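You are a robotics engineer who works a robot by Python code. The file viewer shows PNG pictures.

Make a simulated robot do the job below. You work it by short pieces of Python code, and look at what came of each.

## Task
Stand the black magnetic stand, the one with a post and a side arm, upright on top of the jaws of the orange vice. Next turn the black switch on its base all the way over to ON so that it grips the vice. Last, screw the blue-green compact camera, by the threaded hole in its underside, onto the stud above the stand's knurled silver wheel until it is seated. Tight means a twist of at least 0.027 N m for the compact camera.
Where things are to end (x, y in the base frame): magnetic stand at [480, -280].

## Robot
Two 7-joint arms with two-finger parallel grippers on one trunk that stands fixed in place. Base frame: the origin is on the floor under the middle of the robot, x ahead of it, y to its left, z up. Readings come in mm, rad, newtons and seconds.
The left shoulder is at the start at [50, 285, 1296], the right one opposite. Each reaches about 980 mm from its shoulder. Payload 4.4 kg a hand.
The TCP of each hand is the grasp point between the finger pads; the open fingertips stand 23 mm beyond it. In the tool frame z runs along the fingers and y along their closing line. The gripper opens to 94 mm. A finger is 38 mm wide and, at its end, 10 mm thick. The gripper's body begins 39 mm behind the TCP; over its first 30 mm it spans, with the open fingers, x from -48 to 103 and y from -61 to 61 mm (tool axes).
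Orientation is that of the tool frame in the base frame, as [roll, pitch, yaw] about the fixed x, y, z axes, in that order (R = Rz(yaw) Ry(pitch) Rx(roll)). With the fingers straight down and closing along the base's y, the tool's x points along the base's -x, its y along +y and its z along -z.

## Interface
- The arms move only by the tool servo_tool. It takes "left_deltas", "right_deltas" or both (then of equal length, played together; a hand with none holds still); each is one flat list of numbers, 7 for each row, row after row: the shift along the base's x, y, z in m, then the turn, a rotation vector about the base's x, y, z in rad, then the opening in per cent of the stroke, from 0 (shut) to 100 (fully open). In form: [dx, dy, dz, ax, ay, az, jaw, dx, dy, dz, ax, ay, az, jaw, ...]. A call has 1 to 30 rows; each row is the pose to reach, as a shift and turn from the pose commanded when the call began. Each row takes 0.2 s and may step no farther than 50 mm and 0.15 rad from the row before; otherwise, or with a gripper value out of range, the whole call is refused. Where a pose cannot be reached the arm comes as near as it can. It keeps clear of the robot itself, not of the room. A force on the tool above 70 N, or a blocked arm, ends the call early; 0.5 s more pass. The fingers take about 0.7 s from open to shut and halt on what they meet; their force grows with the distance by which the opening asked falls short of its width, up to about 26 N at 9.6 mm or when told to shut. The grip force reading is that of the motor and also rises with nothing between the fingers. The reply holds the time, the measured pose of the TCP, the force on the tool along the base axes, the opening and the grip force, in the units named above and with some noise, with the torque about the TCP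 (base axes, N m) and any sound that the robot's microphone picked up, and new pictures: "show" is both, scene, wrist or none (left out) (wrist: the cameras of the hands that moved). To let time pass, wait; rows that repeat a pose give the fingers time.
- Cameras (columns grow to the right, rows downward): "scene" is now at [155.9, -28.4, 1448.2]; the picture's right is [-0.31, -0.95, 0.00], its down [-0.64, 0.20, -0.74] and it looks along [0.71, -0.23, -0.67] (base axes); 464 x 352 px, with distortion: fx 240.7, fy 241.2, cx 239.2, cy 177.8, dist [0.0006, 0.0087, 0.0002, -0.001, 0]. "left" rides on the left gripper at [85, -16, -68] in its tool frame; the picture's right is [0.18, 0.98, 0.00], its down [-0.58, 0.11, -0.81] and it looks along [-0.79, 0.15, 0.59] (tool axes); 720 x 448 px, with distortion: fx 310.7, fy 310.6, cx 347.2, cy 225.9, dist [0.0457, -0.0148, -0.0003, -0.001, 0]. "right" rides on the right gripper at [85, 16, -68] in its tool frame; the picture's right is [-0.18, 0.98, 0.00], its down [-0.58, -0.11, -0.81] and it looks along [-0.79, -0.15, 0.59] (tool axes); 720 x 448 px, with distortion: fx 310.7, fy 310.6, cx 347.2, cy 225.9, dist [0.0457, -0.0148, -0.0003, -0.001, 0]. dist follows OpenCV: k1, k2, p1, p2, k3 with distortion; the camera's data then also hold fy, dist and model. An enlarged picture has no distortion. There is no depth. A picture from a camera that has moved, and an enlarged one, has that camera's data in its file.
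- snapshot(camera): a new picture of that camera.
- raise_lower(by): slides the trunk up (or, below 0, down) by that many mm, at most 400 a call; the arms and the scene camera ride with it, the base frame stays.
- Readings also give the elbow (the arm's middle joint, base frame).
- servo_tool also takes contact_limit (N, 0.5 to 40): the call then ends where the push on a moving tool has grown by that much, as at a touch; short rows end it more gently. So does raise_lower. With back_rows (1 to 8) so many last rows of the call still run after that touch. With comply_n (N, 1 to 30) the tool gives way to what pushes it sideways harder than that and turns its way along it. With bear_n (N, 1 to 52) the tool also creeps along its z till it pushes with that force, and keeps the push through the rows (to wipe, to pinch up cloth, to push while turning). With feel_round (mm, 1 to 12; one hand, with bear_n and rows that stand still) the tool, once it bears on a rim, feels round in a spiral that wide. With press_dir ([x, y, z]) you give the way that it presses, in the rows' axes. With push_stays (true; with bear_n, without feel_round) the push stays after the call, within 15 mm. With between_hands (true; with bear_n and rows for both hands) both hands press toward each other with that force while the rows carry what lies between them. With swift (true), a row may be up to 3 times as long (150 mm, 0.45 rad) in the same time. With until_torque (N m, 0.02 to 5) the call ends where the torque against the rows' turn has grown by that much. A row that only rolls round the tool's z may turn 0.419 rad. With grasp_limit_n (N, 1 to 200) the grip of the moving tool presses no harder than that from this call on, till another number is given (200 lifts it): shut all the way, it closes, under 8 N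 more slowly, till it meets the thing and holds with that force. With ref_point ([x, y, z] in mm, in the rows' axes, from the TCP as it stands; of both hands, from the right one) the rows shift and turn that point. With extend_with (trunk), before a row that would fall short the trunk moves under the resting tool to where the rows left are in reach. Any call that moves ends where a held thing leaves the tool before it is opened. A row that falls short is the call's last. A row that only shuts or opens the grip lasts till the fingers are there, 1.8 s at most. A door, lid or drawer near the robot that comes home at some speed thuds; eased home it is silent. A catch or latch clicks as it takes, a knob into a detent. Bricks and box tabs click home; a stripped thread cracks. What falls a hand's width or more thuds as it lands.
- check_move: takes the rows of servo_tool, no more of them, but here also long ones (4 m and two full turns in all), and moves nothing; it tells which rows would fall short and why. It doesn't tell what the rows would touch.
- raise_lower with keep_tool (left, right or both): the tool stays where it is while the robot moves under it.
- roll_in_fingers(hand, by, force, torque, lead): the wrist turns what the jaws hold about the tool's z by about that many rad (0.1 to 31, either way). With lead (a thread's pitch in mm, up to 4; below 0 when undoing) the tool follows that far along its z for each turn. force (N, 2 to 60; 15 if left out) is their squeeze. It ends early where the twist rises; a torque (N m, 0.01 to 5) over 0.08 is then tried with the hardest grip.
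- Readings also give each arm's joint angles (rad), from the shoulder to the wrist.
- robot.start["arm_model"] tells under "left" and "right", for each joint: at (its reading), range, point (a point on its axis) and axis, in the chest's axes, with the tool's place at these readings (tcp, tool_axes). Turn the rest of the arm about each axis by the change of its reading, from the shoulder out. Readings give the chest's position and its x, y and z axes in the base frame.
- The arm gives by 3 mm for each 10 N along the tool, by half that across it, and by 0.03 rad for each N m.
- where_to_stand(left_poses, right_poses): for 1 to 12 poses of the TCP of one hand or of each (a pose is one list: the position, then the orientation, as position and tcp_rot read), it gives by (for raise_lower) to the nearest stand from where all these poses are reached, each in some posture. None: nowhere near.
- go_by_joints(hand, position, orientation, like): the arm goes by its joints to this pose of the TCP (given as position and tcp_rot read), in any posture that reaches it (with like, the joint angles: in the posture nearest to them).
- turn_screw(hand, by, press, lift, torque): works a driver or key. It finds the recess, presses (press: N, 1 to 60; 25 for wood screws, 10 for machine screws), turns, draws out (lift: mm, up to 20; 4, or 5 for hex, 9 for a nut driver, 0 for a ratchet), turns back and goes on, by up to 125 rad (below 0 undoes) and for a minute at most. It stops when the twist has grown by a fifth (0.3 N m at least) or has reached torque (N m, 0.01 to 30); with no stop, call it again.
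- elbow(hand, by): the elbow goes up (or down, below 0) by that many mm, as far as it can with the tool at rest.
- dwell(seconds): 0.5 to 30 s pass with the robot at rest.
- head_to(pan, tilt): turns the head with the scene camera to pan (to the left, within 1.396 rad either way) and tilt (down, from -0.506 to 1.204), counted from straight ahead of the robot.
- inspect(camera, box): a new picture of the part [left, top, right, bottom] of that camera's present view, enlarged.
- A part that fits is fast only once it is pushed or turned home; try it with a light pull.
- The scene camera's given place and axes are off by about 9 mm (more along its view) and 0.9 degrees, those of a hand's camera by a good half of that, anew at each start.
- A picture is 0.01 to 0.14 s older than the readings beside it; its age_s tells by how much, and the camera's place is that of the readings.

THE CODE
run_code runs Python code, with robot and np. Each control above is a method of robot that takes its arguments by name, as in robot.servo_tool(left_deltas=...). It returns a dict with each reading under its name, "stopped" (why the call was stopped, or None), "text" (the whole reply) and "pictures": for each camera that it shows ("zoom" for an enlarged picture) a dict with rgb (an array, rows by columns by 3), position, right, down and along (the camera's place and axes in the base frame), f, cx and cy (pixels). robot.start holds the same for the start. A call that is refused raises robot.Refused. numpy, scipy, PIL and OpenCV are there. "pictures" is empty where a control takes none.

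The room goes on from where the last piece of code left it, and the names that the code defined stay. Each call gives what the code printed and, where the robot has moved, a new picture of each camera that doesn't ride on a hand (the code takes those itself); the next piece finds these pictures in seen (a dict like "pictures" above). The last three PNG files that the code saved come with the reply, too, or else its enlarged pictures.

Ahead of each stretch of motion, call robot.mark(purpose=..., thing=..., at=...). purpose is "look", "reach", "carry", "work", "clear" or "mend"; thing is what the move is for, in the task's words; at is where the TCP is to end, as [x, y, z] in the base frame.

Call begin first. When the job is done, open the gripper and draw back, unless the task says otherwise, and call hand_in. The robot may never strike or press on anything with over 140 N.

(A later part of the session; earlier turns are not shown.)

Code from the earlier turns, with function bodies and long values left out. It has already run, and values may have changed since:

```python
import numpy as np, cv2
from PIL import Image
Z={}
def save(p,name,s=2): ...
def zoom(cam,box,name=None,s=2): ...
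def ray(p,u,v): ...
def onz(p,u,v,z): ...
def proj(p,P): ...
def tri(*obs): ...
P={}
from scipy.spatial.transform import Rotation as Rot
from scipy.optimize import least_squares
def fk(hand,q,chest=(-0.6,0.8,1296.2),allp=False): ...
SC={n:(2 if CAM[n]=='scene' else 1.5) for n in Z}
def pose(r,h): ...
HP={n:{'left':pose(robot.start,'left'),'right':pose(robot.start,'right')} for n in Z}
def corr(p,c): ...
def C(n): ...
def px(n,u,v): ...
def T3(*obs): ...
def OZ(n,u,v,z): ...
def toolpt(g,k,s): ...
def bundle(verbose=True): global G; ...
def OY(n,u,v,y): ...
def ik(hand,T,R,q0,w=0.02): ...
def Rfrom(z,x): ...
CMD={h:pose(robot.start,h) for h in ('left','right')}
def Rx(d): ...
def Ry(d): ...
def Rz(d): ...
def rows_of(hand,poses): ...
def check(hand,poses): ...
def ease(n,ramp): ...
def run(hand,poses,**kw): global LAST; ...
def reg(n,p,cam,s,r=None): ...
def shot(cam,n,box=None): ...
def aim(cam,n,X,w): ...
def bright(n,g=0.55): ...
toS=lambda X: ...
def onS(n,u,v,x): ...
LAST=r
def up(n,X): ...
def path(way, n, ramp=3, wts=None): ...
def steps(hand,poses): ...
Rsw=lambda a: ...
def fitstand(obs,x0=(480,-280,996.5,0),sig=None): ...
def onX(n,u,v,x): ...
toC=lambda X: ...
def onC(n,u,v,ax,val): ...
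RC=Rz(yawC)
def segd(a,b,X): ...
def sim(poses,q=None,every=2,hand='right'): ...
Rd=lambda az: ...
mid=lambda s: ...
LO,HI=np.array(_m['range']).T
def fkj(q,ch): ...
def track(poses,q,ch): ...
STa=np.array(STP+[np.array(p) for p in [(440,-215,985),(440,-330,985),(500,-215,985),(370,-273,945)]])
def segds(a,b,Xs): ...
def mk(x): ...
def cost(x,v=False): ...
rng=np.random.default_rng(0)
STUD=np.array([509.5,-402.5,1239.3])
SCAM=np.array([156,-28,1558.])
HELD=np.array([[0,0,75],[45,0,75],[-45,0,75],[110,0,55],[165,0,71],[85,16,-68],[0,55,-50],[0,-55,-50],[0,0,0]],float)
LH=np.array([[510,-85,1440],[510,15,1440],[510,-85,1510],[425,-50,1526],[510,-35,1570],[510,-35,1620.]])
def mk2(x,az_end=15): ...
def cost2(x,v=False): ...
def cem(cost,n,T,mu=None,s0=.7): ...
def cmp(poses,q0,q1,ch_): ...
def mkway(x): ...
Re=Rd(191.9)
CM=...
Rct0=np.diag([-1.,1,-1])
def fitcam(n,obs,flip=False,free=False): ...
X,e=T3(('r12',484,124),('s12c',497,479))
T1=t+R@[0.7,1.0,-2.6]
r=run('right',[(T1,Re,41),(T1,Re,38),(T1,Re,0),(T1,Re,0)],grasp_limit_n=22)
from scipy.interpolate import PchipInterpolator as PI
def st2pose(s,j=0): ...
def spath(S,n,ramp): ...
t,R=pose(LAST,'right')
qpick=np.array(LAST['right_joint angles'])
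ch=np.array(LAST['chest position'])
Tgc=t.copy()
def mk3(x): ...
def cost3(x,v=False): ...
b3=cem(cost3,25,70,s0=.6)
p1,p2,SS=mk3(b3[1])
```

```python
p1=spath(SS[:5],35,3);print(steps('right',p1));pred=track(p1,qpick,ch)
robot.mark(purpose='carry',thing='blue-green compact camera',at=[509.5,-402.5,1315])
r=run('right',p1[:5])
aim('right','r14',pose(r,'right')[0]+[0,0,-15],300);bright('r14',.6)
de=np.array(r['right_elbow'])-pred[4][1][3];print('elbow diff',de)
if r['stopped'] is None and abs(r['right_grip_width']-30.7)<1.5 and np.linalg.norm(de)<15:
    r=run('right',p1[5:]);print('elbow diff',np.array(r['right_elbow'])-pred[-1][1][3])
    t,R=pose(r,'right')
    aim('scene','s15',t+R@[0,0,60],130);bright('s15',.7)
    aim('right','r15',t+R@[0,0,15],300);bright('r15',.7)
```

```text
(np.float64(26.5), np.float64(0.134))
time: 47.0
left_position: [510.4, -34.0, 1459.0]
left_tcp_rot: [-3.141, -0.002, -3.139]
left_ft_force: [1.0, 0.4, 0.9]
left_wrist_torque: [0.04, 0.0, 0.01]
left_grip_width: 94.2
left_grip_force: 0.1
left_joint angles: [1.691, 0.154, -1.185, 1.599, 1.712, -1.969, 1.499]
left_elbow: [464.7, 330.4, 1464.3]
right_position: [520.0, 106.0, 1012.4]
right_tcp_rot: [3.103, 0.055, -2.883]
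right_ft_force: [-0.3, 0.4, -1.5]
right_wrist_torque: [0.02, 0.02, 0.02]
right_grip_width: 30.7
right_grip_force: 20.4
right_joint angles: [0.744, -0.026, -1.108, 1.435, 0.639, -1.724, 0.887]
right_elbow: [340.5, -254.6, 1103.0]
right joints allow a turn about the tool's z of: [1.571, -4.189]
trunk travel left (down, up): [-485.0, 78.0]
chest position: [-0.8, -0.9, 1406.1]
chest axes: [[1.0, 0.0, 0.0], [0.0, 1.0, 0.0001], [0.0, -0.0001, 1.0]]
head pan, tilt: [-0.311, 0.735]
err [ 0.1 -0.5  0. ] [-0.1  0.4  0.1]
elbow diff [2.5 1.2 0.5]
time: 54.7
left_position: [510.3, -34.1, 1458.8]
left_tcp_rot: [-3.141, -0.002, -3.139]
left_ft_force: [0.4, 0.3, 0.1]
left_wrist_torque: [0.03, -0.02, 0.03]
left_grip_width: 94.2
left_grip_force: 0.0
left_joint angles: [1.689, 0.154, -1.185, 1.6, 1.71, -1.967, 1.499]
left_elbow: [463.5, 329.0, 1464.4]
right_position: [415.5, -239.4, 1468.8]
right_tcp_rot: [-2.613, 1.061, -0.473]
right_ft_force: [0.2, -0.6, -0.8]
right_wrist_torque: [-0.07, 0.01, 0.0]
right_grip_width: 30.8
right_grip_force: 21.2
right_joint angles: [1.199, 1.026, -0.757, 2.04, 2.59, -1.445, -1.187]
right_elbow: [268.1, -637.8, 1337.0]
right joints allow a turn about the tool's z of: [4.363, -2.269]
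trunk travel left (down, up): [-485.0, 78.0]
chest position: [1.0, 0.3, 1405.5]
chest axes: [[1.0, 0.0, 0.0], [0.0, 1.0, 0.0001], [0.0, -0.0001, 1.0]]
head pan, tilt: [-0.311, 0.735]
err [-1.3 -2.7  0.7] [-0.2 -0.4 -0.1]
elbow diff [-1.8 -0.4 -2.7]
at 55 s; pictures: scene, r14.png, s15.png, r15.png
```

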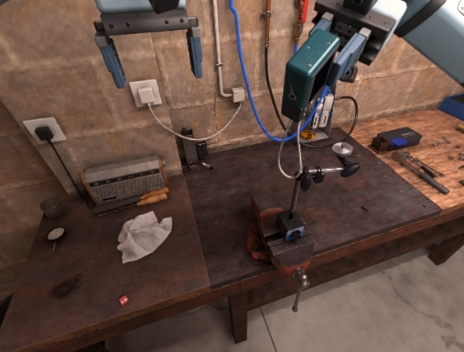

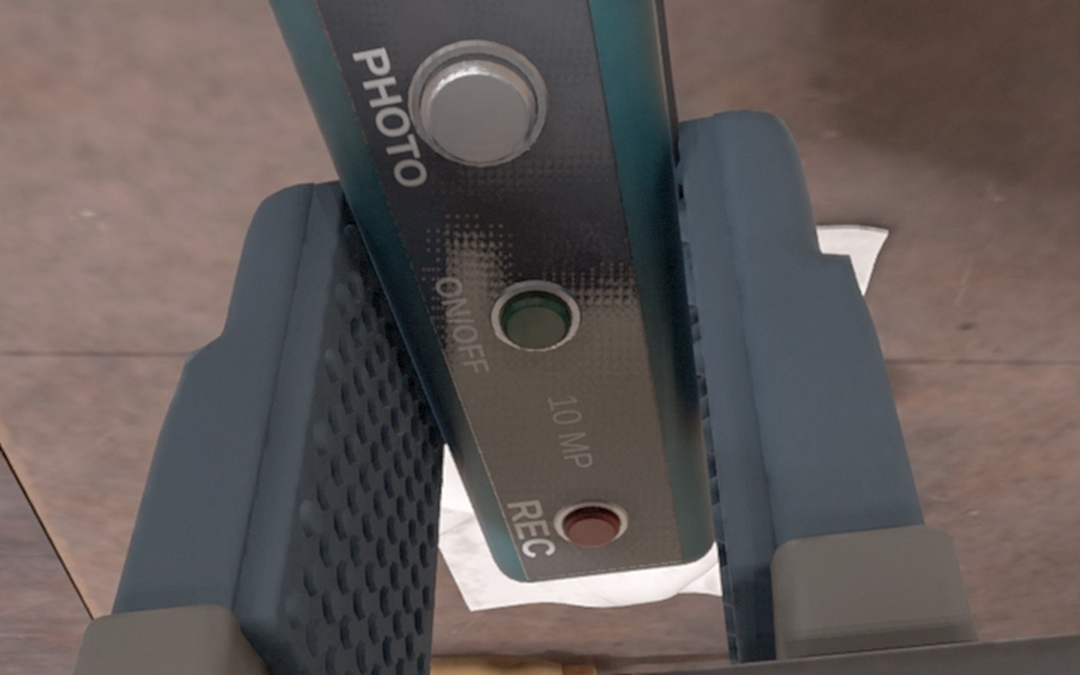

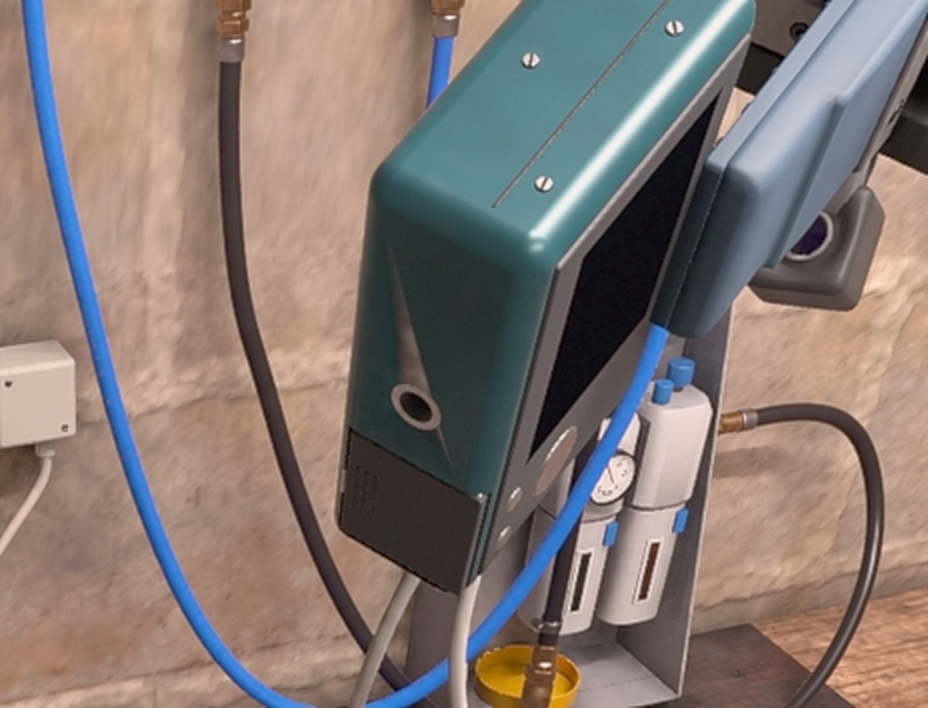

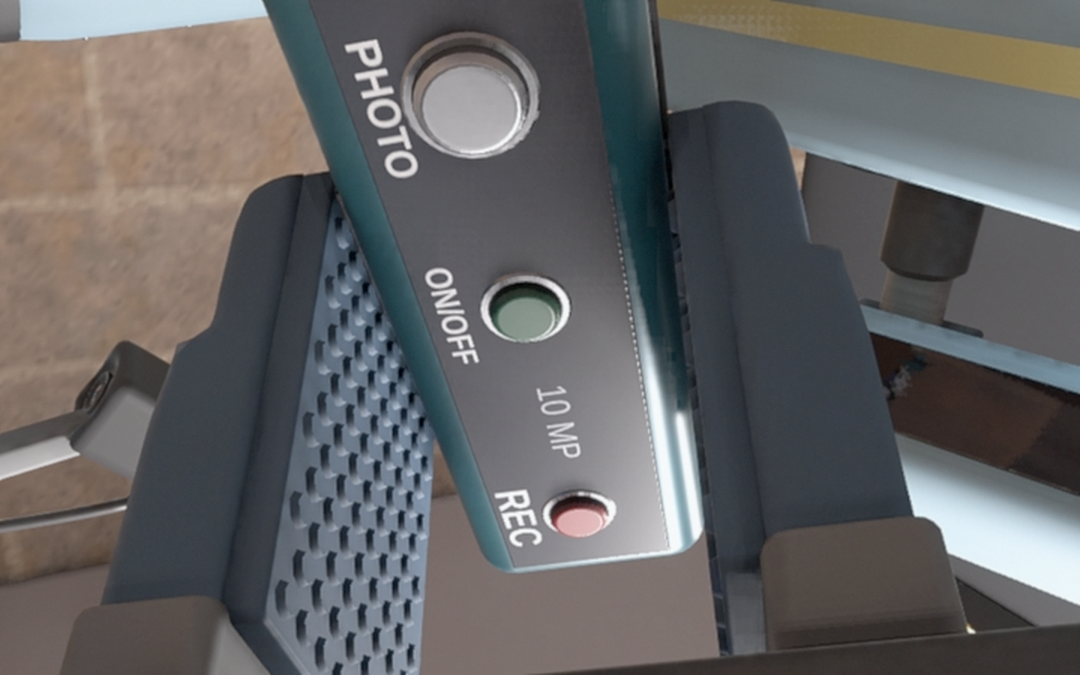

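```python
shot('scene','s15b',[270,0,400,130]);bright('s15b',.7)
shot('scene','s15h',[275,55,340,128]);bright('s15h',.6)
def onT(n,u,v,ax,val):
    t,R=HP[n]['right'];o_,d=ray(C(n),*px(n,u,v));o_=R.T@(o_-t);d=R.T@d;return o_+d*(val-o_[ax])/d[ax]
for zz in (73,74,75): print(zz,onT('s15',416,406,2,zz),[onT('s15',*uv,2,zz) for uv in [(351,428),(478,497),(340,528),(462,595)]])
print('tips',[up('s15',t+R@np.array(p)) for p in [(-18.3,15.4,22.5),(18.3,15.4,22.5),(-18.3,25.4,22.5),(18.3,25.4,22.5),(85,16,-68)]])
x15=fitcam('r15',dict(rec=(579,519),onoff=(525,315),photo=(470,106),labFR=(514,570),labFL=(668,552)),free=False)
```

```text
73 [ 0.1 -2.2 73. ] [array([ 14.6, -13.9,  73. ]), array([14.2, 12.3, 73. ]), array([ 45.2, -13.7,  73. ]), array([44.3, 13.8, 73. ])]
74 [-1.3 -1.8 74. ] [array([ 13. , -13.4,  74. ]), array([12.7, 12.6, 74. ]), array([ 43.5, -13.1,  74. ]), array([42.6, 14.2, 74. ])]
75 [-2.7 -1.3 75. ] [array([ 11.5, -12.8,  75. ]), array([11.2, 13. , 75. ]), array([ 41.8, -12.6,  75. ]), array([40.9, 14.6, 75. ])]
tips [array([698.9, 162.7]), array([644.7, 319.8]), array([755.1, 189.2]), array([694.1, 344.8]), array([789.9, 248.6])]
r15 top centre in tool [ 1.5 -0.7 13. ] rot [ 0.1 -0.   0.4] res 0.17 world [ 411.  -229.  1462.2]
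at 55 s; pictures: s15b.png, s15h.png
```

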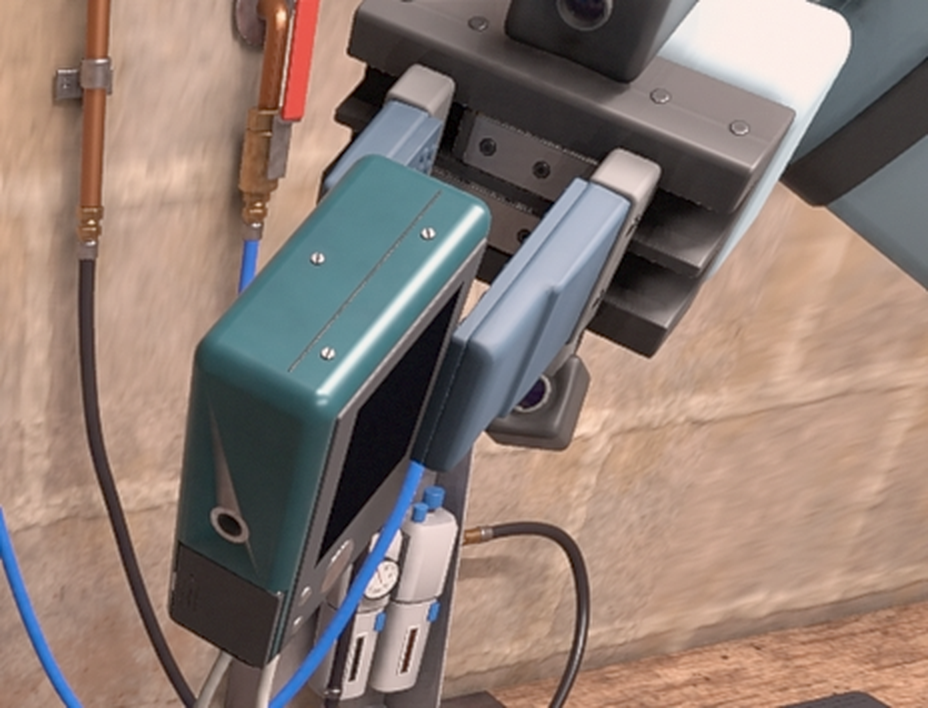

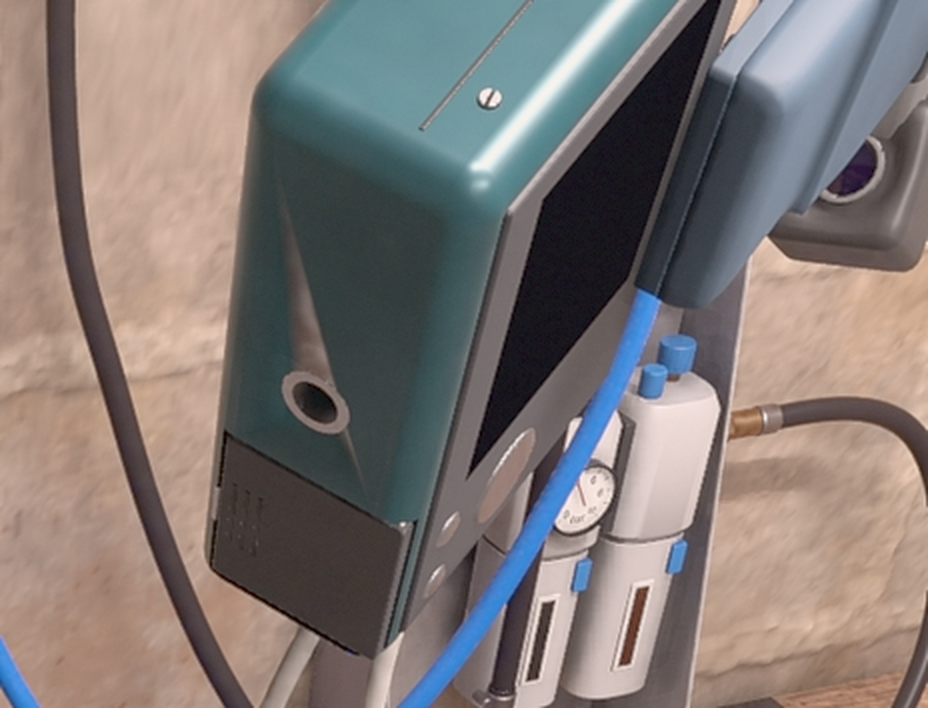

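```python
from scipy.ndimage import map_coordinates
def edgepts(n,a,b,N=8,half=7):
    im=Z[n]['rgb'].astype(float);g=im[...,0]-0.5*(im[...,1]+im[...,2])*0.6;g=im[...,0]
    a=np.array(a,float);b=np.array(b,float);d=(b-a)/np.linalg.norm(b-a);nn=np.array([d[1],-d[0]]);out=[]
    for s in np.linspace(0,1,N):
        p=a+s*(b-a);ks=np.arange(-half,half+.01,.25);q=np.array([px(n,*(p+k*nn)) for k in ks])
        v=map_coordinates(g,[q[:,1],q[:,0]],order=1);gr=np.abs(np.gradient(v));w=np.where(gr>0.5*gr.max(),gr,0);out.append(p+nn*(w@ks)/w.sum())
    return out
# edges: (axis of the edge, signs of the other two coords in tool axes)
E=[(0,(0,-1,1),edgepts('s15b',(194,375),(177,525))),(2,(-1,-1,0),edgepts('s15b',(222,315),(318,205))),(1,(-1,0,-1),edgepts('s15b',(392,161),(472,195),half=5)),
   (1,(1,0,1),edgepts('s15h',(232,583),(280,611),N=4,half=5)),(0,(0,1,-1),edgepts('s15b',(489,235),(484,262),N=3,half=4))]
pic={0:'s15b',1:'s15b',2:'s15b',3:'s15h',4:'s15b'}
t,R=HP['s15b']['right']
def rayT(n,u,v):
    t,R=HP[n]['right'];o_,d=ray(C(n),*px(n,u,v));return R.T@(o_-t),R.T@d
def f(x,v=False):
    c=x[:3];Lh,Wh,Hh,rr=x[3:7];Rb=Rot.from_rotvec(x[7:10]).as_matrix();r=[]
    for i,(ax,sg,pts) in enumerate(E):
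        p=c+Rb@(np.array(sg)*[Lh-rr,Wh-rr,Hh-rr]);a=Rb[:,ax]
        for uv in pts:
            o_,d=rayT(pic[i],*uv);nn=np.cross(a,d);nn/=np.linalg.norm(nn);nn*=np.sign(nn@(Rb@np.array(sg,float)));r.append((nn@(o_-p)-rr)/0.2)
    r+=list((c-[1,-0.3,43.5])/2.5)+[(Lh-45.4)/.5,(Wh-15)/.4,(Hh-30.4)/.8,(rr-4.8)/.7]+list(x[7:10]/0.02)
    return np.array(r)
s=least_squares(f,np.array([0,0,43.5,45.4,15,30.4,4.8,0,0,0]),loss='soft_l1');x=s.x;print(x[:7],np.degrees(x[7:]),(s.fun[:27]*.2).round(1))
Rb=Rot.from_rotvec(x[7:10]).as_matrix()
def onB(n,u,v,dz=0):
    o_,d=rayT(n,u,v);o_=Rb.T@(o_-x[:3]);d=Rb.T@d;return o_+d*(x[5]+dz-o_[2])/d[2]
for dz in (0,0.3): print('hole',onB('s15h',316,403,dz),onB('s15',416,406,dz),onB('s15b',229,524,dz))
print('ring',[onB('s15h',*uv,.2) for uv in [(281,388),(351,420),(297,371),(335,435)]])
print('door',[onB('s15h',*uv,.4) for uv in [(226,431),(404,530),(212,567),(384,648)]])
```

```text
[ 0.3 -0.5 44.9 45.5 15.6 30.7  4.5] [0.4 0.2 0.3] [-0.1  0.   0.1  0.   0.  -0.   0.  -0.   0.  -0.1  0.2 -0.  -0.  -0.
 -0.1  0.3  0.   0.  -0.  -0.2  0.2  0.   0.1 -0.1 -0.  -0.   0. ]
hole [-3.6 -0.4 30.7] [-4.1 -0.3 30.7] [-3.8 -0.7 30.7]
hole [-4.  -0.2 31. ] [-4.6 -0.1 31. ] [-4.3 -0.6 31. ]
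ring [array([-3.1, -5.2, 30.9]), array([-4.2,  4.7, 30.9]), array([-7.6, -3.4, 30.9]), array([-0.1,  3. , 30.9])]
door [array([ 10. , -12. ,  31.1]), array([ 9.9, 14.6, 31.1]), array([ 40.1, -11.8,  31.1]), array([36. , 15.7, 31.1])]
at 55 s; pictures: none, as the robot has not moved
```

```python
p=shot('scene','s15u',[268,68,345,127]);SC['s15u']=3;bright('s15u',.55)
p=shot('scene','s15f',[290,12,367,71]);SC['s15f']=3;bright('s15f',.7)
```

```text
at 55 s; pictures: s15u.png, s15f.png
```

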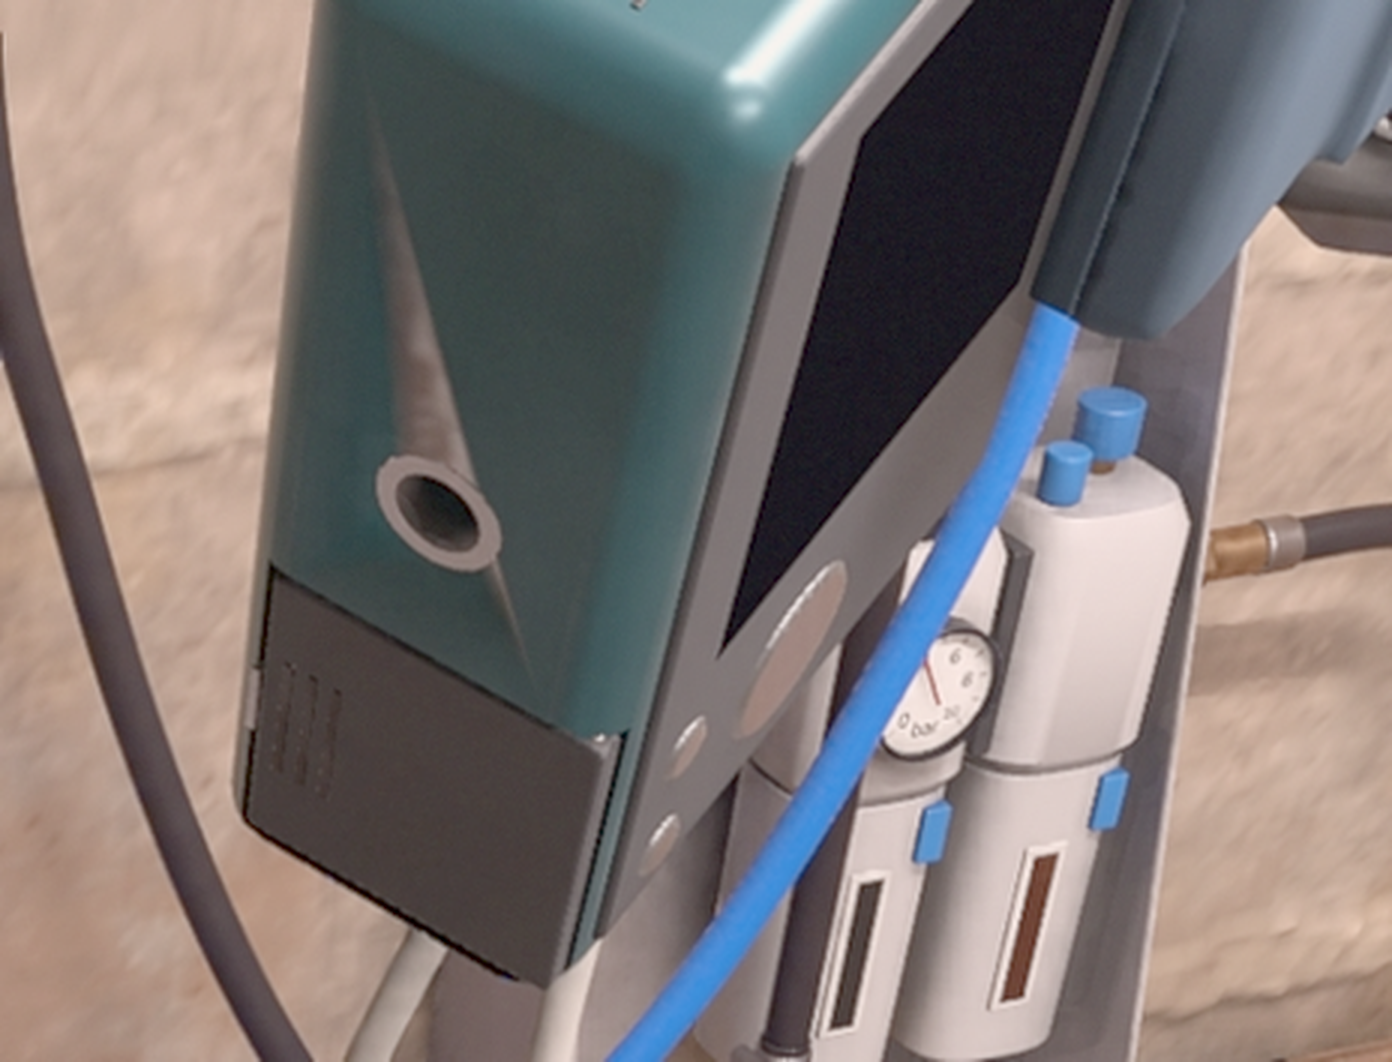

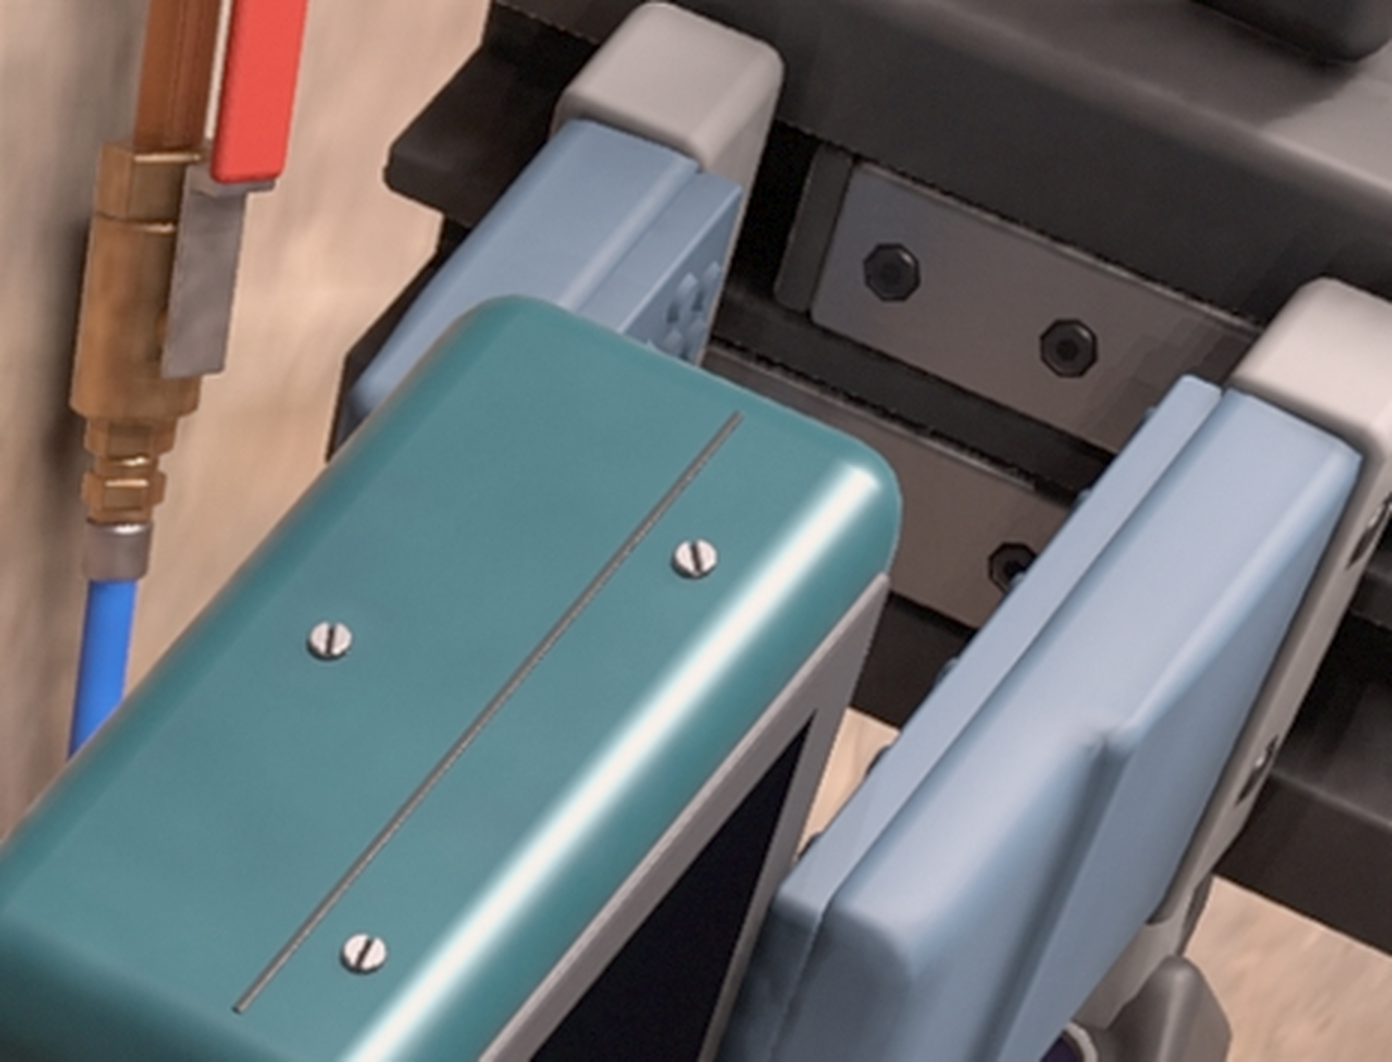

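```python
E2=E+[(0,(0,-1,1),edgepts('s15u',(308,40),(262,540),half=9)),(2,(-1,-1,0),edgepts('s15f',(150,680),(430,350),half=9)),(1,(-1,0,-1),edgepts('s15f',(730,383),(830,428),N=4,half=6))]
pic.update({5:'s15u',6:'s15f',7:'s15f'})
def f2(x,v=False):
    c=x[:3];Lh,Wh,Hh,rr=x[3:7];Rb=Rot.from_rotvec(x[7:10]).as_matrix();r=[]
    bx,bz,bt,dy,dx0,dx1,sz,sy=x[10:18]
    for i,(ax,sg,pts) in enumerate(E2):
        p=c+Rb@(np.array(sg)*[Lh-rr,Wh-rr,Hh-rr]);a=Rb[:,ax]
        for uv in pts:
            o_,d=rayT(pic[i],*uv);nn=np.cross(a,d);nn/=np.linalg.norm(nn);nn*=np.sign(nn@(Rb@np.array(sg,float)));r.append((nn@(o_-p)-rr)/0.3)
    def pt(n,uv,X,s=0.3):
        o_,d=rayT(n,*uv);e=np.cross(d,c+Rb@np.array(X)-o_);r.extend(e/s)
        if v: print(n,uv,np.linalg.norm(e).round(2))
    pt('s15u',(800,165),(-bx,Wh+bt,bz));pt('s15u',(600,938),(bx,Wh+bt,bz),.6);pt('s15f',(887,582),(-bx,Wh+bt,-bz))
    pt('s15u',(281,571),(dx0,-dy,Hh+.2));pt('s15u',(606,745),(dx0,dy,Hh+.2));pt('s15u',(250,815),(dx1,-dy,Hh+.2));pt('s15u',(550,978),(dx1,dy,Hh+.2),.6)
    pt('s15f',(694,558),(-Lh-.3,sy,-sz));pt('s15f',(364,953),(-Lh-.3,sy,sz));pt('s15f',(329,640),(-Lh-.3,-sy,0))
    r+=list((c-[1,-0.3,43.5])/2.5)+[(Lh-45.4)/.7,(Wh-14.8)/.6,(Hh-30.4)/.8,(rr-4.8)/.7,(bt-.8)/.4]+list(x[7:10]/0.02)
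    return np.array(r)
s=least_squares(f2,np.array([0,0,43.5,45.4,15,30.4,4.8,0,0,0,41,26,.8,13,11,41,16,6]),loss='soft_l1');x=s.x;f2(x,True);print(x[:7],np.degrees(x[7:10]),x[10:])
Rb=Rot.from_rotvec(x[7:10]).as_matrix()
print('hole',onB('s15u',439,514,.2),onB('s15h',316,403,.2),'corner',onB('s15u',366,75),onB('s15u',690,180))
print('hole in tool (scene)',x[:3]+Rb@onB('s15u',439,514,.2))
# pad corners, to tie this view to the hand
print([onT('s15f',*uv,0,-18.3) for uv in [(742,187),(1185,376),(780,890)]])
```

```text
s15u (800, 165) 0.1
s15u (600, 938) 0.72
s15f (887, 582) 0.21
s15u (281, 571) 0.44
s15u (606, 745) 0.55
s15u (250, 815) 0.08
s15u (550, 978) 0.56
s15f (694, 558) 0.44
s15f (364, 953) 0.28
s15f (329, 640) 0.48
[ 2.3 -0.6 43.3 44.4 14.9 29.7  0. ] [0.5 0.  0.7] [40.1 25.7  0.8 13.2 12.3 41.9 17.4  7. ]
hole [-2.  -1.4 29.9] [-2.  -1.3 29.9] corner [-35.6 -10.7  29.7] [-40.   10.9  29.7]
hole in tool (scene) [ 0.4 -2.2 73.2]
[array([-18.3, -16.5, -29. ]), array([-18.3,  16.1, -28.9]), array([-18.3,  16. ,  21.3])]
at 55 s; pictures: none, as the robot has not moved
```

```python
for rfix in (3.5,4.5,5.5):
    g=lambda y:f2(np.r_[y[:6],rfix,y[6:]])
    s=least_squares(g,np.array([0,0,43.5,45.4,15,30.4,0,0,0,41,26,.8,13,11,41,16,6]),loss='soft_l1');x=np.r_[s.x[:6],rfix,s.x[6:]];Rb=Rot.from_rotvec(x[7:10]).as_matrix()
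    print(rfix,round(s.cost,1),x[:7],np.degrees(x[7:10]),x[10:]);print((s.fun[:51]*.3).round(1))
    print('  hole',onB('s15u',439,514,.2),'in tool',x[:3]+Rb@onB('s15u',439,514,.2),'corner',onB('s15u',366,75),onB('s15u',690,180))
f2(x,True);
# overlay
im=np.array(Image.open('s15b.png').convert('RGB')).copy();t,R=HP['s15b']['right']
import itertools
sph=rng.standard_normal((3000,3));sph/=np.linalg.norm(sph,axis=1)[:,None]
pts_=np.array([up('s15b',t+R@(x[:3]+Rb@(np.sign(v_)*(x[3:6]-x[6])+v_*x[6]))) for v_ in sph])
hull=cv2.convexHull((pts_*16).astype(np.int32));cv2.polylines(im,[hull],True,(255,0,0),1,cv2.LINE_AA,4)
Image.fromarray(im[120:700,130:560]).resize((860,1160),Image.LANCZOS).save('ov.png')
```

```text
3.5 24.2 [ 1.  -0.2 44.4 45.2 15.6 30.7  3.5] [0.4 0.5 0.7] [40.3 25.4  0.1 12.9 10.5 40.2 17.4  7. ]
[-0.2 -0.   0.1  0.1  0.1  0.1  0.3  0.3  0.2  0.1  0.4  0.1  0.1  0.1
  0.   0.4  0.1  0.1  0.  -0.1  0.2  0.   0.2 -0.2 -0.  -0.   0.   0.1
 -0.6 -0.2 -0.1 -0.2 -0.2 -0.1 -0.   0.   0.2  0.2  0.3 -0.  -0.  -0.1
 -0.1 -0.1 -0.1 -0.4 -0.3  0.1  0.   0.1 -0. ]
  hole [-3.9 -0.8 30.9] in tool [-2.6 -1.2 75.3] corner [-37.4  -9.9  30.7] [-41.8  11.4  30.7]
4.5 27.9 [ 0.6 -0.  44.7 45.4 15.8 31.   4.5] [0.3 0.6 0.7] [40.3 25.3 -0.1 12.8  9.9 39.7 17.4  7. ]
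[-0.2 -0.   0.   0.1  0.1  0.1  0.3  0.3  0.3  0.1  0.4  0.1  0.1  0.1
  0.   0.4  0.1  0.1  0.  -0.1  0.2  0.   0.2 -0.2 -0.  -0.   0.   0.1
 -0.7 -0.3 -0.1 -0.2 -0.2 -0.1 -0.   0.   0.2  0.2  0.3  0.   0.  -0.1
 -0.1 -0.1 -0.1 -0.4 -0.4  0.1  0.   0.1 -0. ]
  hole [-4.4 -0.7 31.2] in tool [-3.5 -1.  75.9] corner [-37.9  -9.7  31. ] [-42.3  11.5  31. ]
5.5 33.7 [ 0.2  0.1 45.  45.5 16.  31.3  5.5] [0.2 0.7 0.7] [40.2 25.3 -0.3 12.6  9.4 39.1 17.5  7. ]
[-0.2 -0.   0.   0.1  0.1  0.1  0.3  0.3  0.3  0.2  0.5  0.2  0.1  0.1
 -0.   0.4  0.1  0.1  0.  -0.1  0.2  0.   0.2 -0.1 -0.1 -0.   0.   0.1
 -0.7 -0.3 -0.1 -0.2 -0.2 -0.1 -0.   0.   0.2  0.2  0.3  0.   0.  -0.1
 -0.1 -0.1 -0.1 -0.5 -0.4  0.1  0.   0.1 -0. ]
  hole [-4.9 -0.5 31.5] in tool [-4.3 -0.7 76.5] corner [-38.4  -9.5  31.3] [-42.7  11.6  31.3]
s15u (800, 165) 0.38
s15u (600, 938) 1.21
s15f (887, 582) 0.28
s15u (281, 571) 0.81
s15u (606, 745) 1.43
s15u (250, 815) 0.24
s15u (550, 978) 1.16
s15f (694, 558) 1.53
s15f (364, 953) 0.58
s15f (329, 640) 0.56
at 55 s; pictures: ov.png
```

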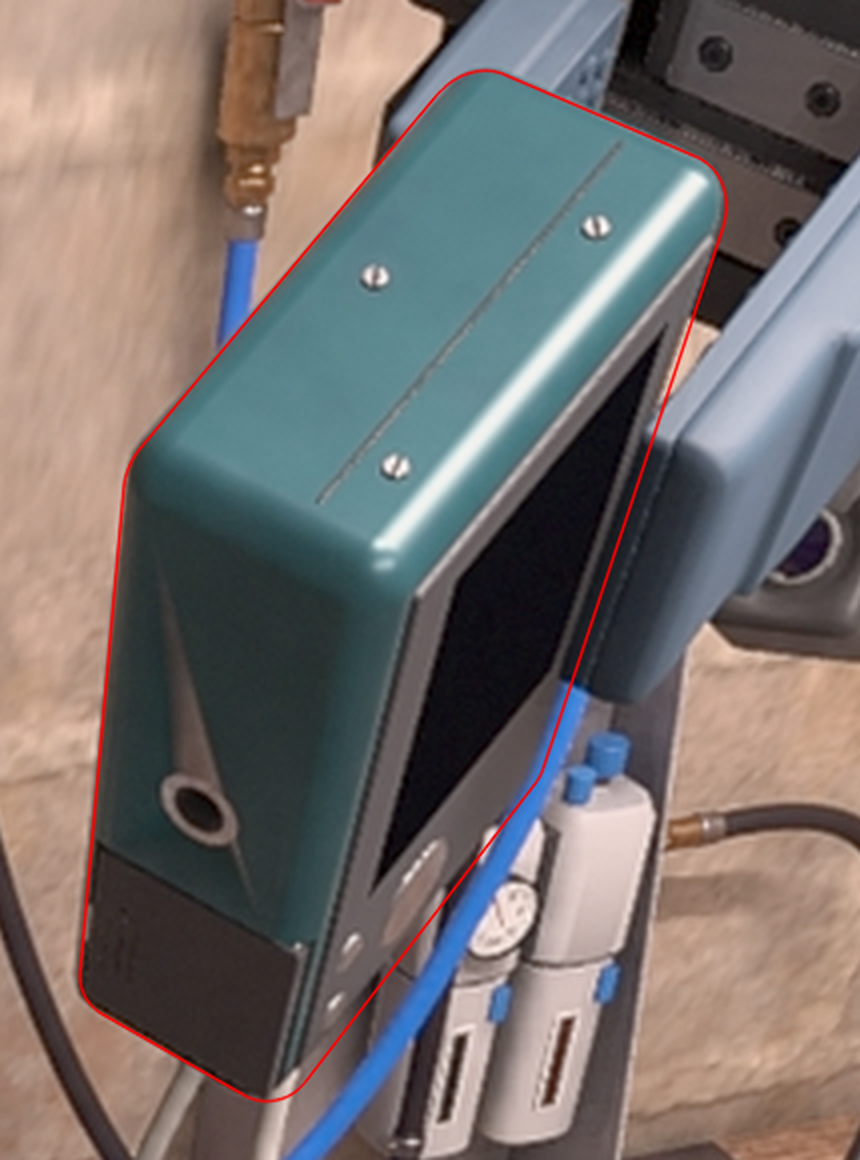

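```python
t,R=pose(LAST,'right');q=np.array(LAST['right_joint angles']);ch=np.array(LAST['chest position'])
STUD=np.array([510.0,-402.0,1239.2])
sl=SS[4].copy();sl[:3]=t;CMD['right']=(t,CMD['right'][1])
az0=385.
s4=np.r_[490,-300,1412,16,0,345.];se=np.r_[STUD+[10,28,102],0,0,az0]
p2=spath([sl,s4,se],17,3);o=track(p2,q,ch)
for a in o[1::2]+[o[-1]]:
    H=a[2]+HELD@a[3].T;print(a[2].round(),a[0].round(2).tolist(),round(np.linalg.norm(H[:,None]-STa[None],axis=2).min()),H[:,2].min().round(),round(np.linalg.norm(H[:,None]-LH[None],axis=2).min()))
print(steps('right',p2),check('right',p2))
stroke=[st2pose(np.r_[STUD+[0,0,74],0,0,az0-a]) for a in np.arange(0,380,10)]
o2=track(stroke,o[-1][0],ch)
for a,k in list(zip(o2,np.arange(0,380,10)))[::4]: print(k,a[0].round(2).tolist(),a[1][3].round())
print(check('right',p2[3::4]+[p2[-1]]+stroke[::3]))
```

```text
[ 424. -243. 1465.] [1.24, 1.02, -0.77, 2.03, 2.51, -1.5, -1.2] 86 1295.0 149
[ 443. -254. 1455.] [1.31, 1.01, -0.8, 2.02, 2.31, -1.61, -1.29] 99 1303.0 153
[ 463. -269. 1441.] [1.35, 1.0, -0.82, 2.02, 2.1, -1.71, -1.45] 143 1320.0 165
[ 480. -286. 1425.] [1.36, 0.99, -0.85, 2.02, 1.93, -1.79, -1.65] 132 1332.0 174
[ 493. -305. 1407.] [1.36, 0.99, -0.88, 2.01, 1.83, -1.87, -1.87] 114 1330.0 183
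[ 505. -327. 1386.] [1.34, 1.01, -0.91, 1.99, 1.73, -1.93, -2.13] 100 1312.0 195
[ 515. -353. 1361.] [1.31, 1.03, -0.94, 1.98, 1.64, -1.95, -2.45] 76 1286.0 219
[ 519. -370. 1345.] [1.29, 1.06, -0.96, 1.97, 1.59, -1.95, -2.67] 50 1270.0 240
[ 520. -374. 1341.] [1.29, 1.06, -0.97, 1.97, 1.58, -1.95, -2.71] 45 1266.0 244
(np.float64(18.9), np.float64(0.16)) every row is in reach
0 [1.22, 1.15, -0.97, 1.99, 1.56, -1.88, -2.78] [ 231. -661. 1352.]
40 [1.22, 1.15, -0.97, 1.99, 1.55, -1.89, -2.08] [ 231. -661. 1352.]
80 [1.22, 1.15, -0.96, 1.99, 1.55, -1.89, -1.38] [ 231. -661. 1351.]
120 [1.22, 1.15, -0.96, 1.99, 1.55, -1.89, -0.68] [ 231. -661. 1351.]
160 [1.21, 1.15, -0.96, 1.99, 1.55, -1.89, 0.01] [ 231. -661. 1350.]
200 [1.21, 1.15, -0.95, 1.99, 1.55, -1.89, 0.71] [ 231. -661. 1350.]
240 [1.21, 1.15, -0.95, 1.99, 1.55, -1.89, 1.41] [ 231. -660. 1350.]
280 [1.21, 1.14, -0.95, 1.99, 1.55, -1.89, 2.11] [ 231. -660. 1349.]
320 [1.2, 1.14, -0.94, 1.99, 1.55, -1.89, 2.81] [ 231. -660. 1349.]
360 [1.2, 1.14, -0.94, 1.99, 1.55, -1.9, 3.5] [ 231. -660. 1348.]
right hand would fall short: row 18 (row 18: joint 3, 7 at its end (1 is at the shoulder); short by 1.0 mm and 0.75 rad; another posture of the arm reaches the last pose; with extend_with the robot looks for a place from which the rows are in reach)
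at 55 s; pictures: scene
```

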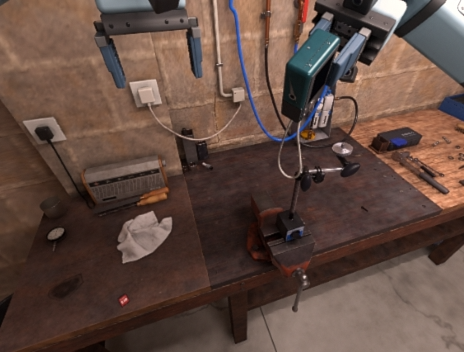

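```python
shot('scene','s15s',[250,100,360,195])
for p_ in [(49,0,22),(110,0,55),(165,0,71),(150,25,71),(150,-25,71)]: print(p_,up('s15s',t+R@np.array(p_,float)))
# strap as it lay: ray through its far end, cut with the camera's mid-plane
OCk=np.array([537.8,112.5,922.8]);
def onC2(n,u,v,ax,val):
    o_,d=ray(C(n),*px(n,u,v));o_=RC.T@(o_-OCk);d=RC.T@d;return o_+d*(val-o_[ax])/d[ax]
print([onC2('s9_strap',538,555,2,z_) for z_ in (-50,-58,-70,-90)])
```

```text
(49, 0, 22) [501.2 -45.1]
(110, 0, 55) [368.2 241.6]
(165, 0, 71) [306.6 401.1]
(150, 25, 71) [401.3 430.4]
(150, -25, 71) [224.8 321. ]
[array([-162.6,   -2.4,  -50. ]), array([-159.6,   -1.7,  -58. ]), array([-155.1,   -0.6,  -70. ]), array([-147.6,    1.1,  -90. ])]
at 55 s; pictures: s15s.png
```

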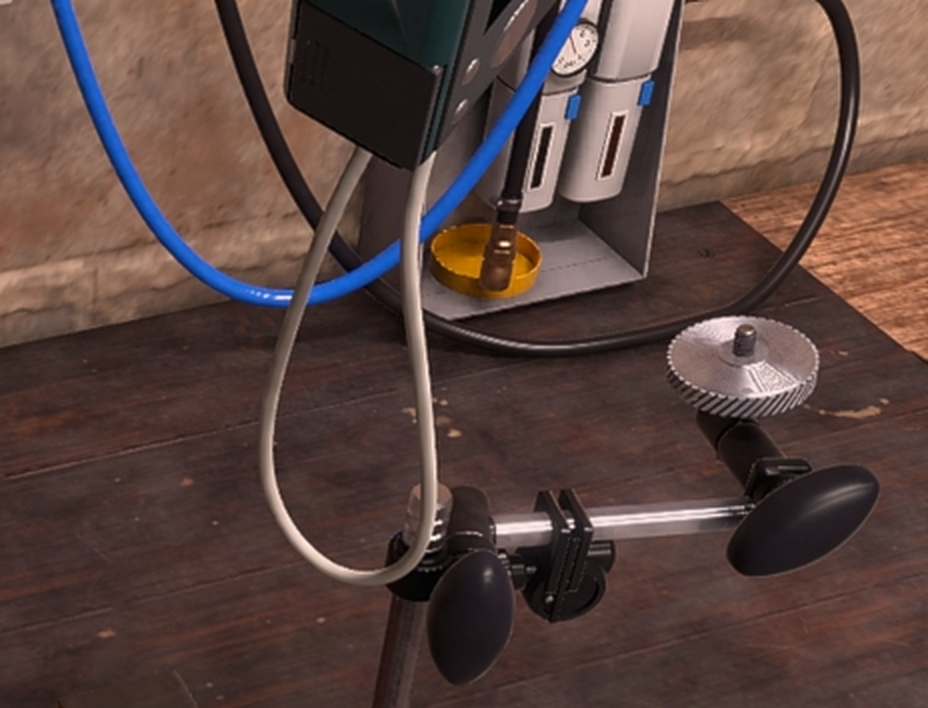

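```python
ring=t+R@np.array([49,0,22.]);print('ring',ring)
for L in (110,120,130,140): print(L,up('s15s',ring-[0,0,L]))
o_,d=ray(C('s15s'),*px('s15s',365,578))
for L in (115,125,135,145):
    b=d@(o_-ring);c=(o_-ring)@(o_-ring)-L*L
    if b*b-c>0: print(L,[o_+d*(-b+sg*np.sqrt(b*b-c))-ring for sg in(-1,1)])
print('min dist',np.linalg.norm(np.cross(d,o_-ring)))
# as it lay
o_,d=ray(C('s9_strap'),*px('s9_strap',538,555));o2_,d2=ray(C('cam'),*px('cam',275,328));print(tri((C('s9_strap'),*px('s9_strap',538,555)),(C('cam'),*px('cam',275,328))))
shot('right','r15f');shot('left','l15')
```

```text
ring [ 427.1 -232.9 1416.8]
110 [418.1 417.9]
120 [412. 452.]
130 [406. 485.]
140 [400.3 517.1]
125 [array([-81.9,  61.1, -72. ]), array([ -45. ,   36.7, -110.7])]
135 [array([-100.4,   73.3,  -52.6]), array([ -26.4,   24.5, -130.1])]
145 [array([-113.1,   81.7,  -39.3]), array([ -13.7,   16.1, -143.5])]
min dist 121.49737852238363
(array([406. ,  89.7, 795.4]), [0.5, 0.5])
at 55 s; pictures: r15f.png, l15.png
```

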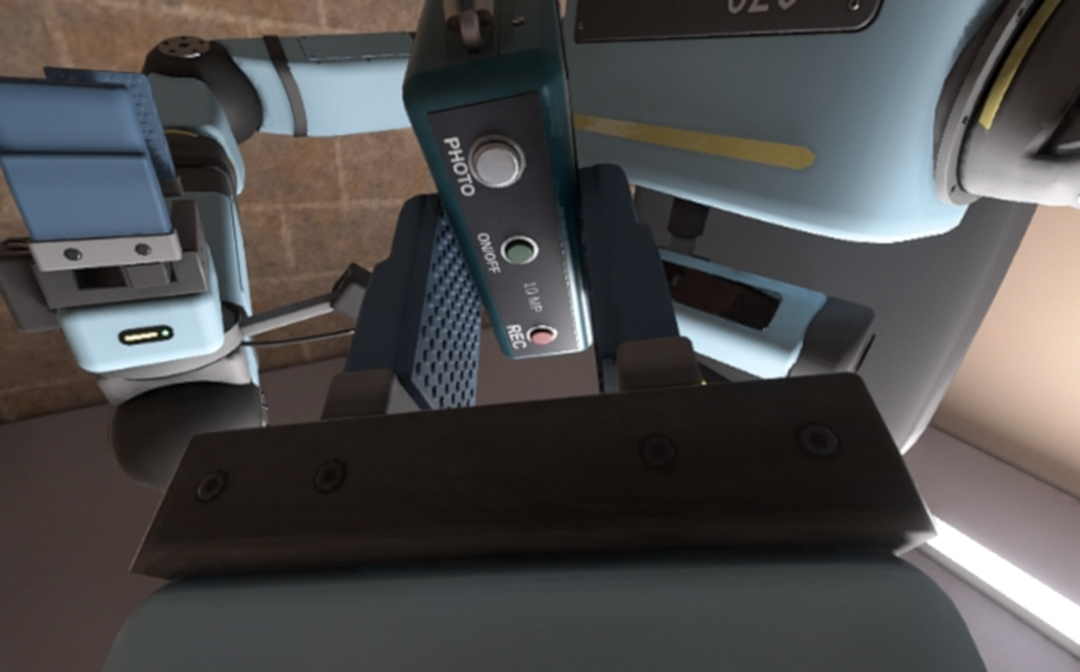

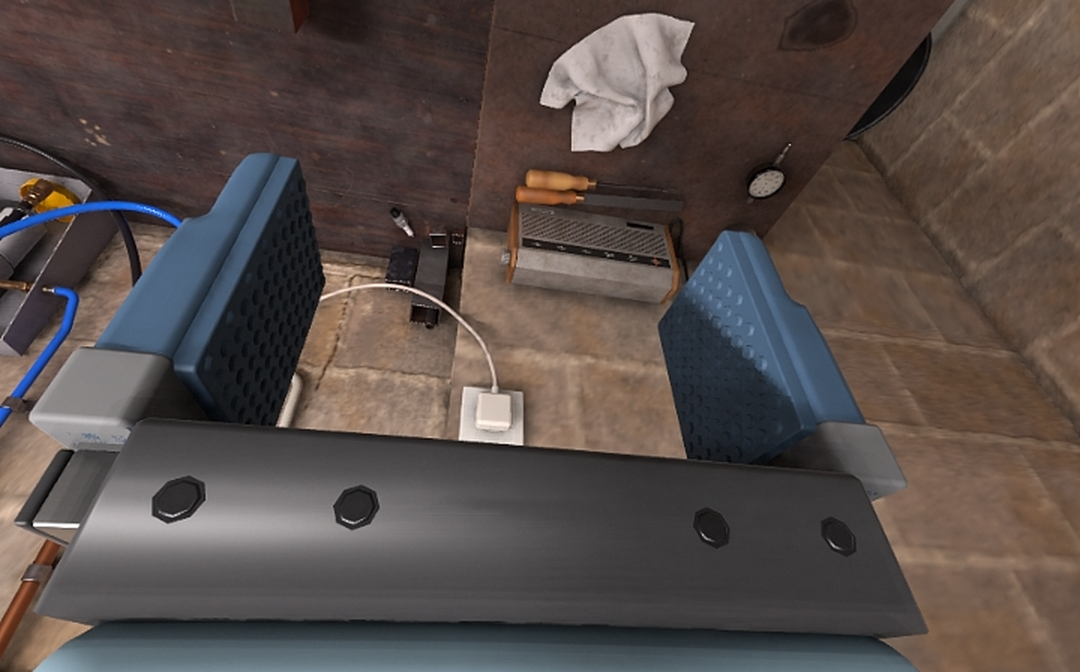

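```python
az0=386.
s4=np.r_[503,-290,1432,12,-12,338.];se=np.r_[STUD+[10,28,100],0,0,az0]
p2=spath([sl,s4,se],20,4);o=track(p2,q,ch)
for a in o[1::2]:
    H=a[2]+HELD[[0,1,2,5,6,7,8]]@a[3].T;rg=a[2]+a[3]@[49,0,22]
    print(a[2].round(),a[0].round(2).tolist(),'strap end',(rg-[0,0,150]).round(),round(segds(rg,rg-[0,0,150],STa)),round(np.linalg.norm(H[:,None]-LH[None],axis=2).min()))
print(steps('right',p2),check('right',p2))
robot.mark(purpose='carry',thing='blue-green compact camera',at=[510,-402,1315])
if steps('right',p2)[1]<0.149:
    r=run('right',p2)
    aim('right','r16',STUD,260);bright('r16',.7);aim('scene','s16',STUD+[0,10,15],100);shot('right','r16f')
```

```text
[ 424. -241. 1469.] [1.24, 1.02, -0.77, 2.03, 2.51, -1.48, -1.18] strap end [ 440. -238. 1267.] 73 144
[ 443. -246. 1466.] [1.33, 1.0, -0.8, 2.02, 2.32, -1.56, -1.2] strap end [ 468. -252. 1269.] 57 142
[ 466. -256. 1459.] [1.41, 0.98, -0.84, 2.03, 2.06, -1.66, -1.3] strap end [ 503. -270. 1273.] 57 139
[ 486. -269. 1449.] [1.44, 0.98, -0.88, 2.05, 1.86, -1.72, -1.45] strap end [ 530. -286. 1274.] 71 154
[ 499. -284. 1437.] [1.45, 0.98, -0.92, 2.06, 1.72, -1.78, -1.61] strap end [ 548. -300. 1270.] 84 163
[ 507. -300. 1423.] [1.45, 0.99, -0.95, 2.05, 1.65, -1.82, -1.8] strap end [ 558. -311. 1259.] 90 174
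[ 514. -321. 1400.] [1.43, 1.02, -0.98, 2.04, 1.6, -1.85, -2.06] strap end [ 566. -324. 1237.] 96 186
[ 518. -346. 1372.] [1.39, 1.05, -1.02, 2.02, 1.58, -1.87, -2.38] strap end [ 569. -338. 1206.] 89 209
[ 520. -365. 1349.] [1.36, 1.08, -1.04, 1.99, 1.59, -1.9, -2.62] strap end [ 567. -348. 1179.] 80 233
[ 520. -374. 1339.] [1.35, 1.08, -1.05, 1.97, 1.6, -1.91, -2.73] strap end [ 564. -353. 1167.] 75 245
(np.float64(19.8), np.float64(0.172)) every row is in reach
at 55 s; pictures: scene
```

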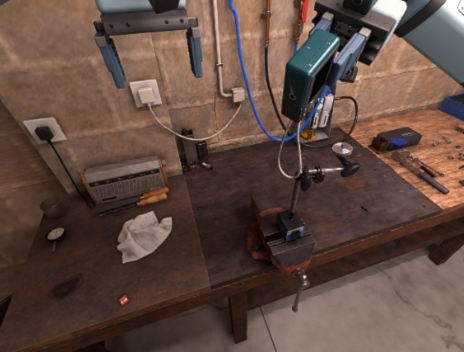

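```python
p2=spath([sl,s4,se],24,4);print(steps('right',p2))
r=run('right',p2)
aim('right','r16',STUD,260);bright('r16',.7);aim('scene','s16',STUD+[0,10,15],100);shot('right','r16f')
```

```text
(np.float64(16.4), np.float64(0.142))
time: 60.1
left_position: [510.6, -33.9, 1458.8]
left_tcp_rot: [-3.141, -0.002, -3.139]
left_ft_force: [-0.2, -0.8, 0.3]
left_wrist_torque: [0.0, -0.02, 0.02]
left_grip_width: 94.2
left_grip_force: 0.0
left_joint angles: [1.686, 0.154, -1.187, 1.604, 1.709, -1.965, 1.501]
left_elbow: [460.6, 329.9, 1463.9]
right_position: [522.0, -371.3, 1338.7]
right_tcp_rot: [-3.139, -0.004, 0.456]
right_ft_force: [0.3, -0.3, -2.5]
right_wrist_torque: [0.0, -0.01, -0.02]
right_grip_width: 30.8
right_grip_force: 20.9
right_joint angles: [1.388, 1.089, -1.112, 1.967, 1.609, -1.873, -2.733]
right_elbow: [260.5, -647.8, 1380.0]
right joints allow a turn about the tool's z of: [5.76, -0.175]
trunk travel left (down, up): [-485.0, 78.0]
chest position: [0.9, 0.8, 1408.6]
chest axes: [[1.0, 0.0, -0.0003], [0.0, 1.0, 0.0], [0.0003, 0.0, 1.0]]
head pan, tilt: [-0.311, 0.735]
err [ 2.   2.7 -0.5] [ 0.2 -0.1  0.1]
at 60 s; pictures: scene, r16.png, s16.png, r16f.png
```

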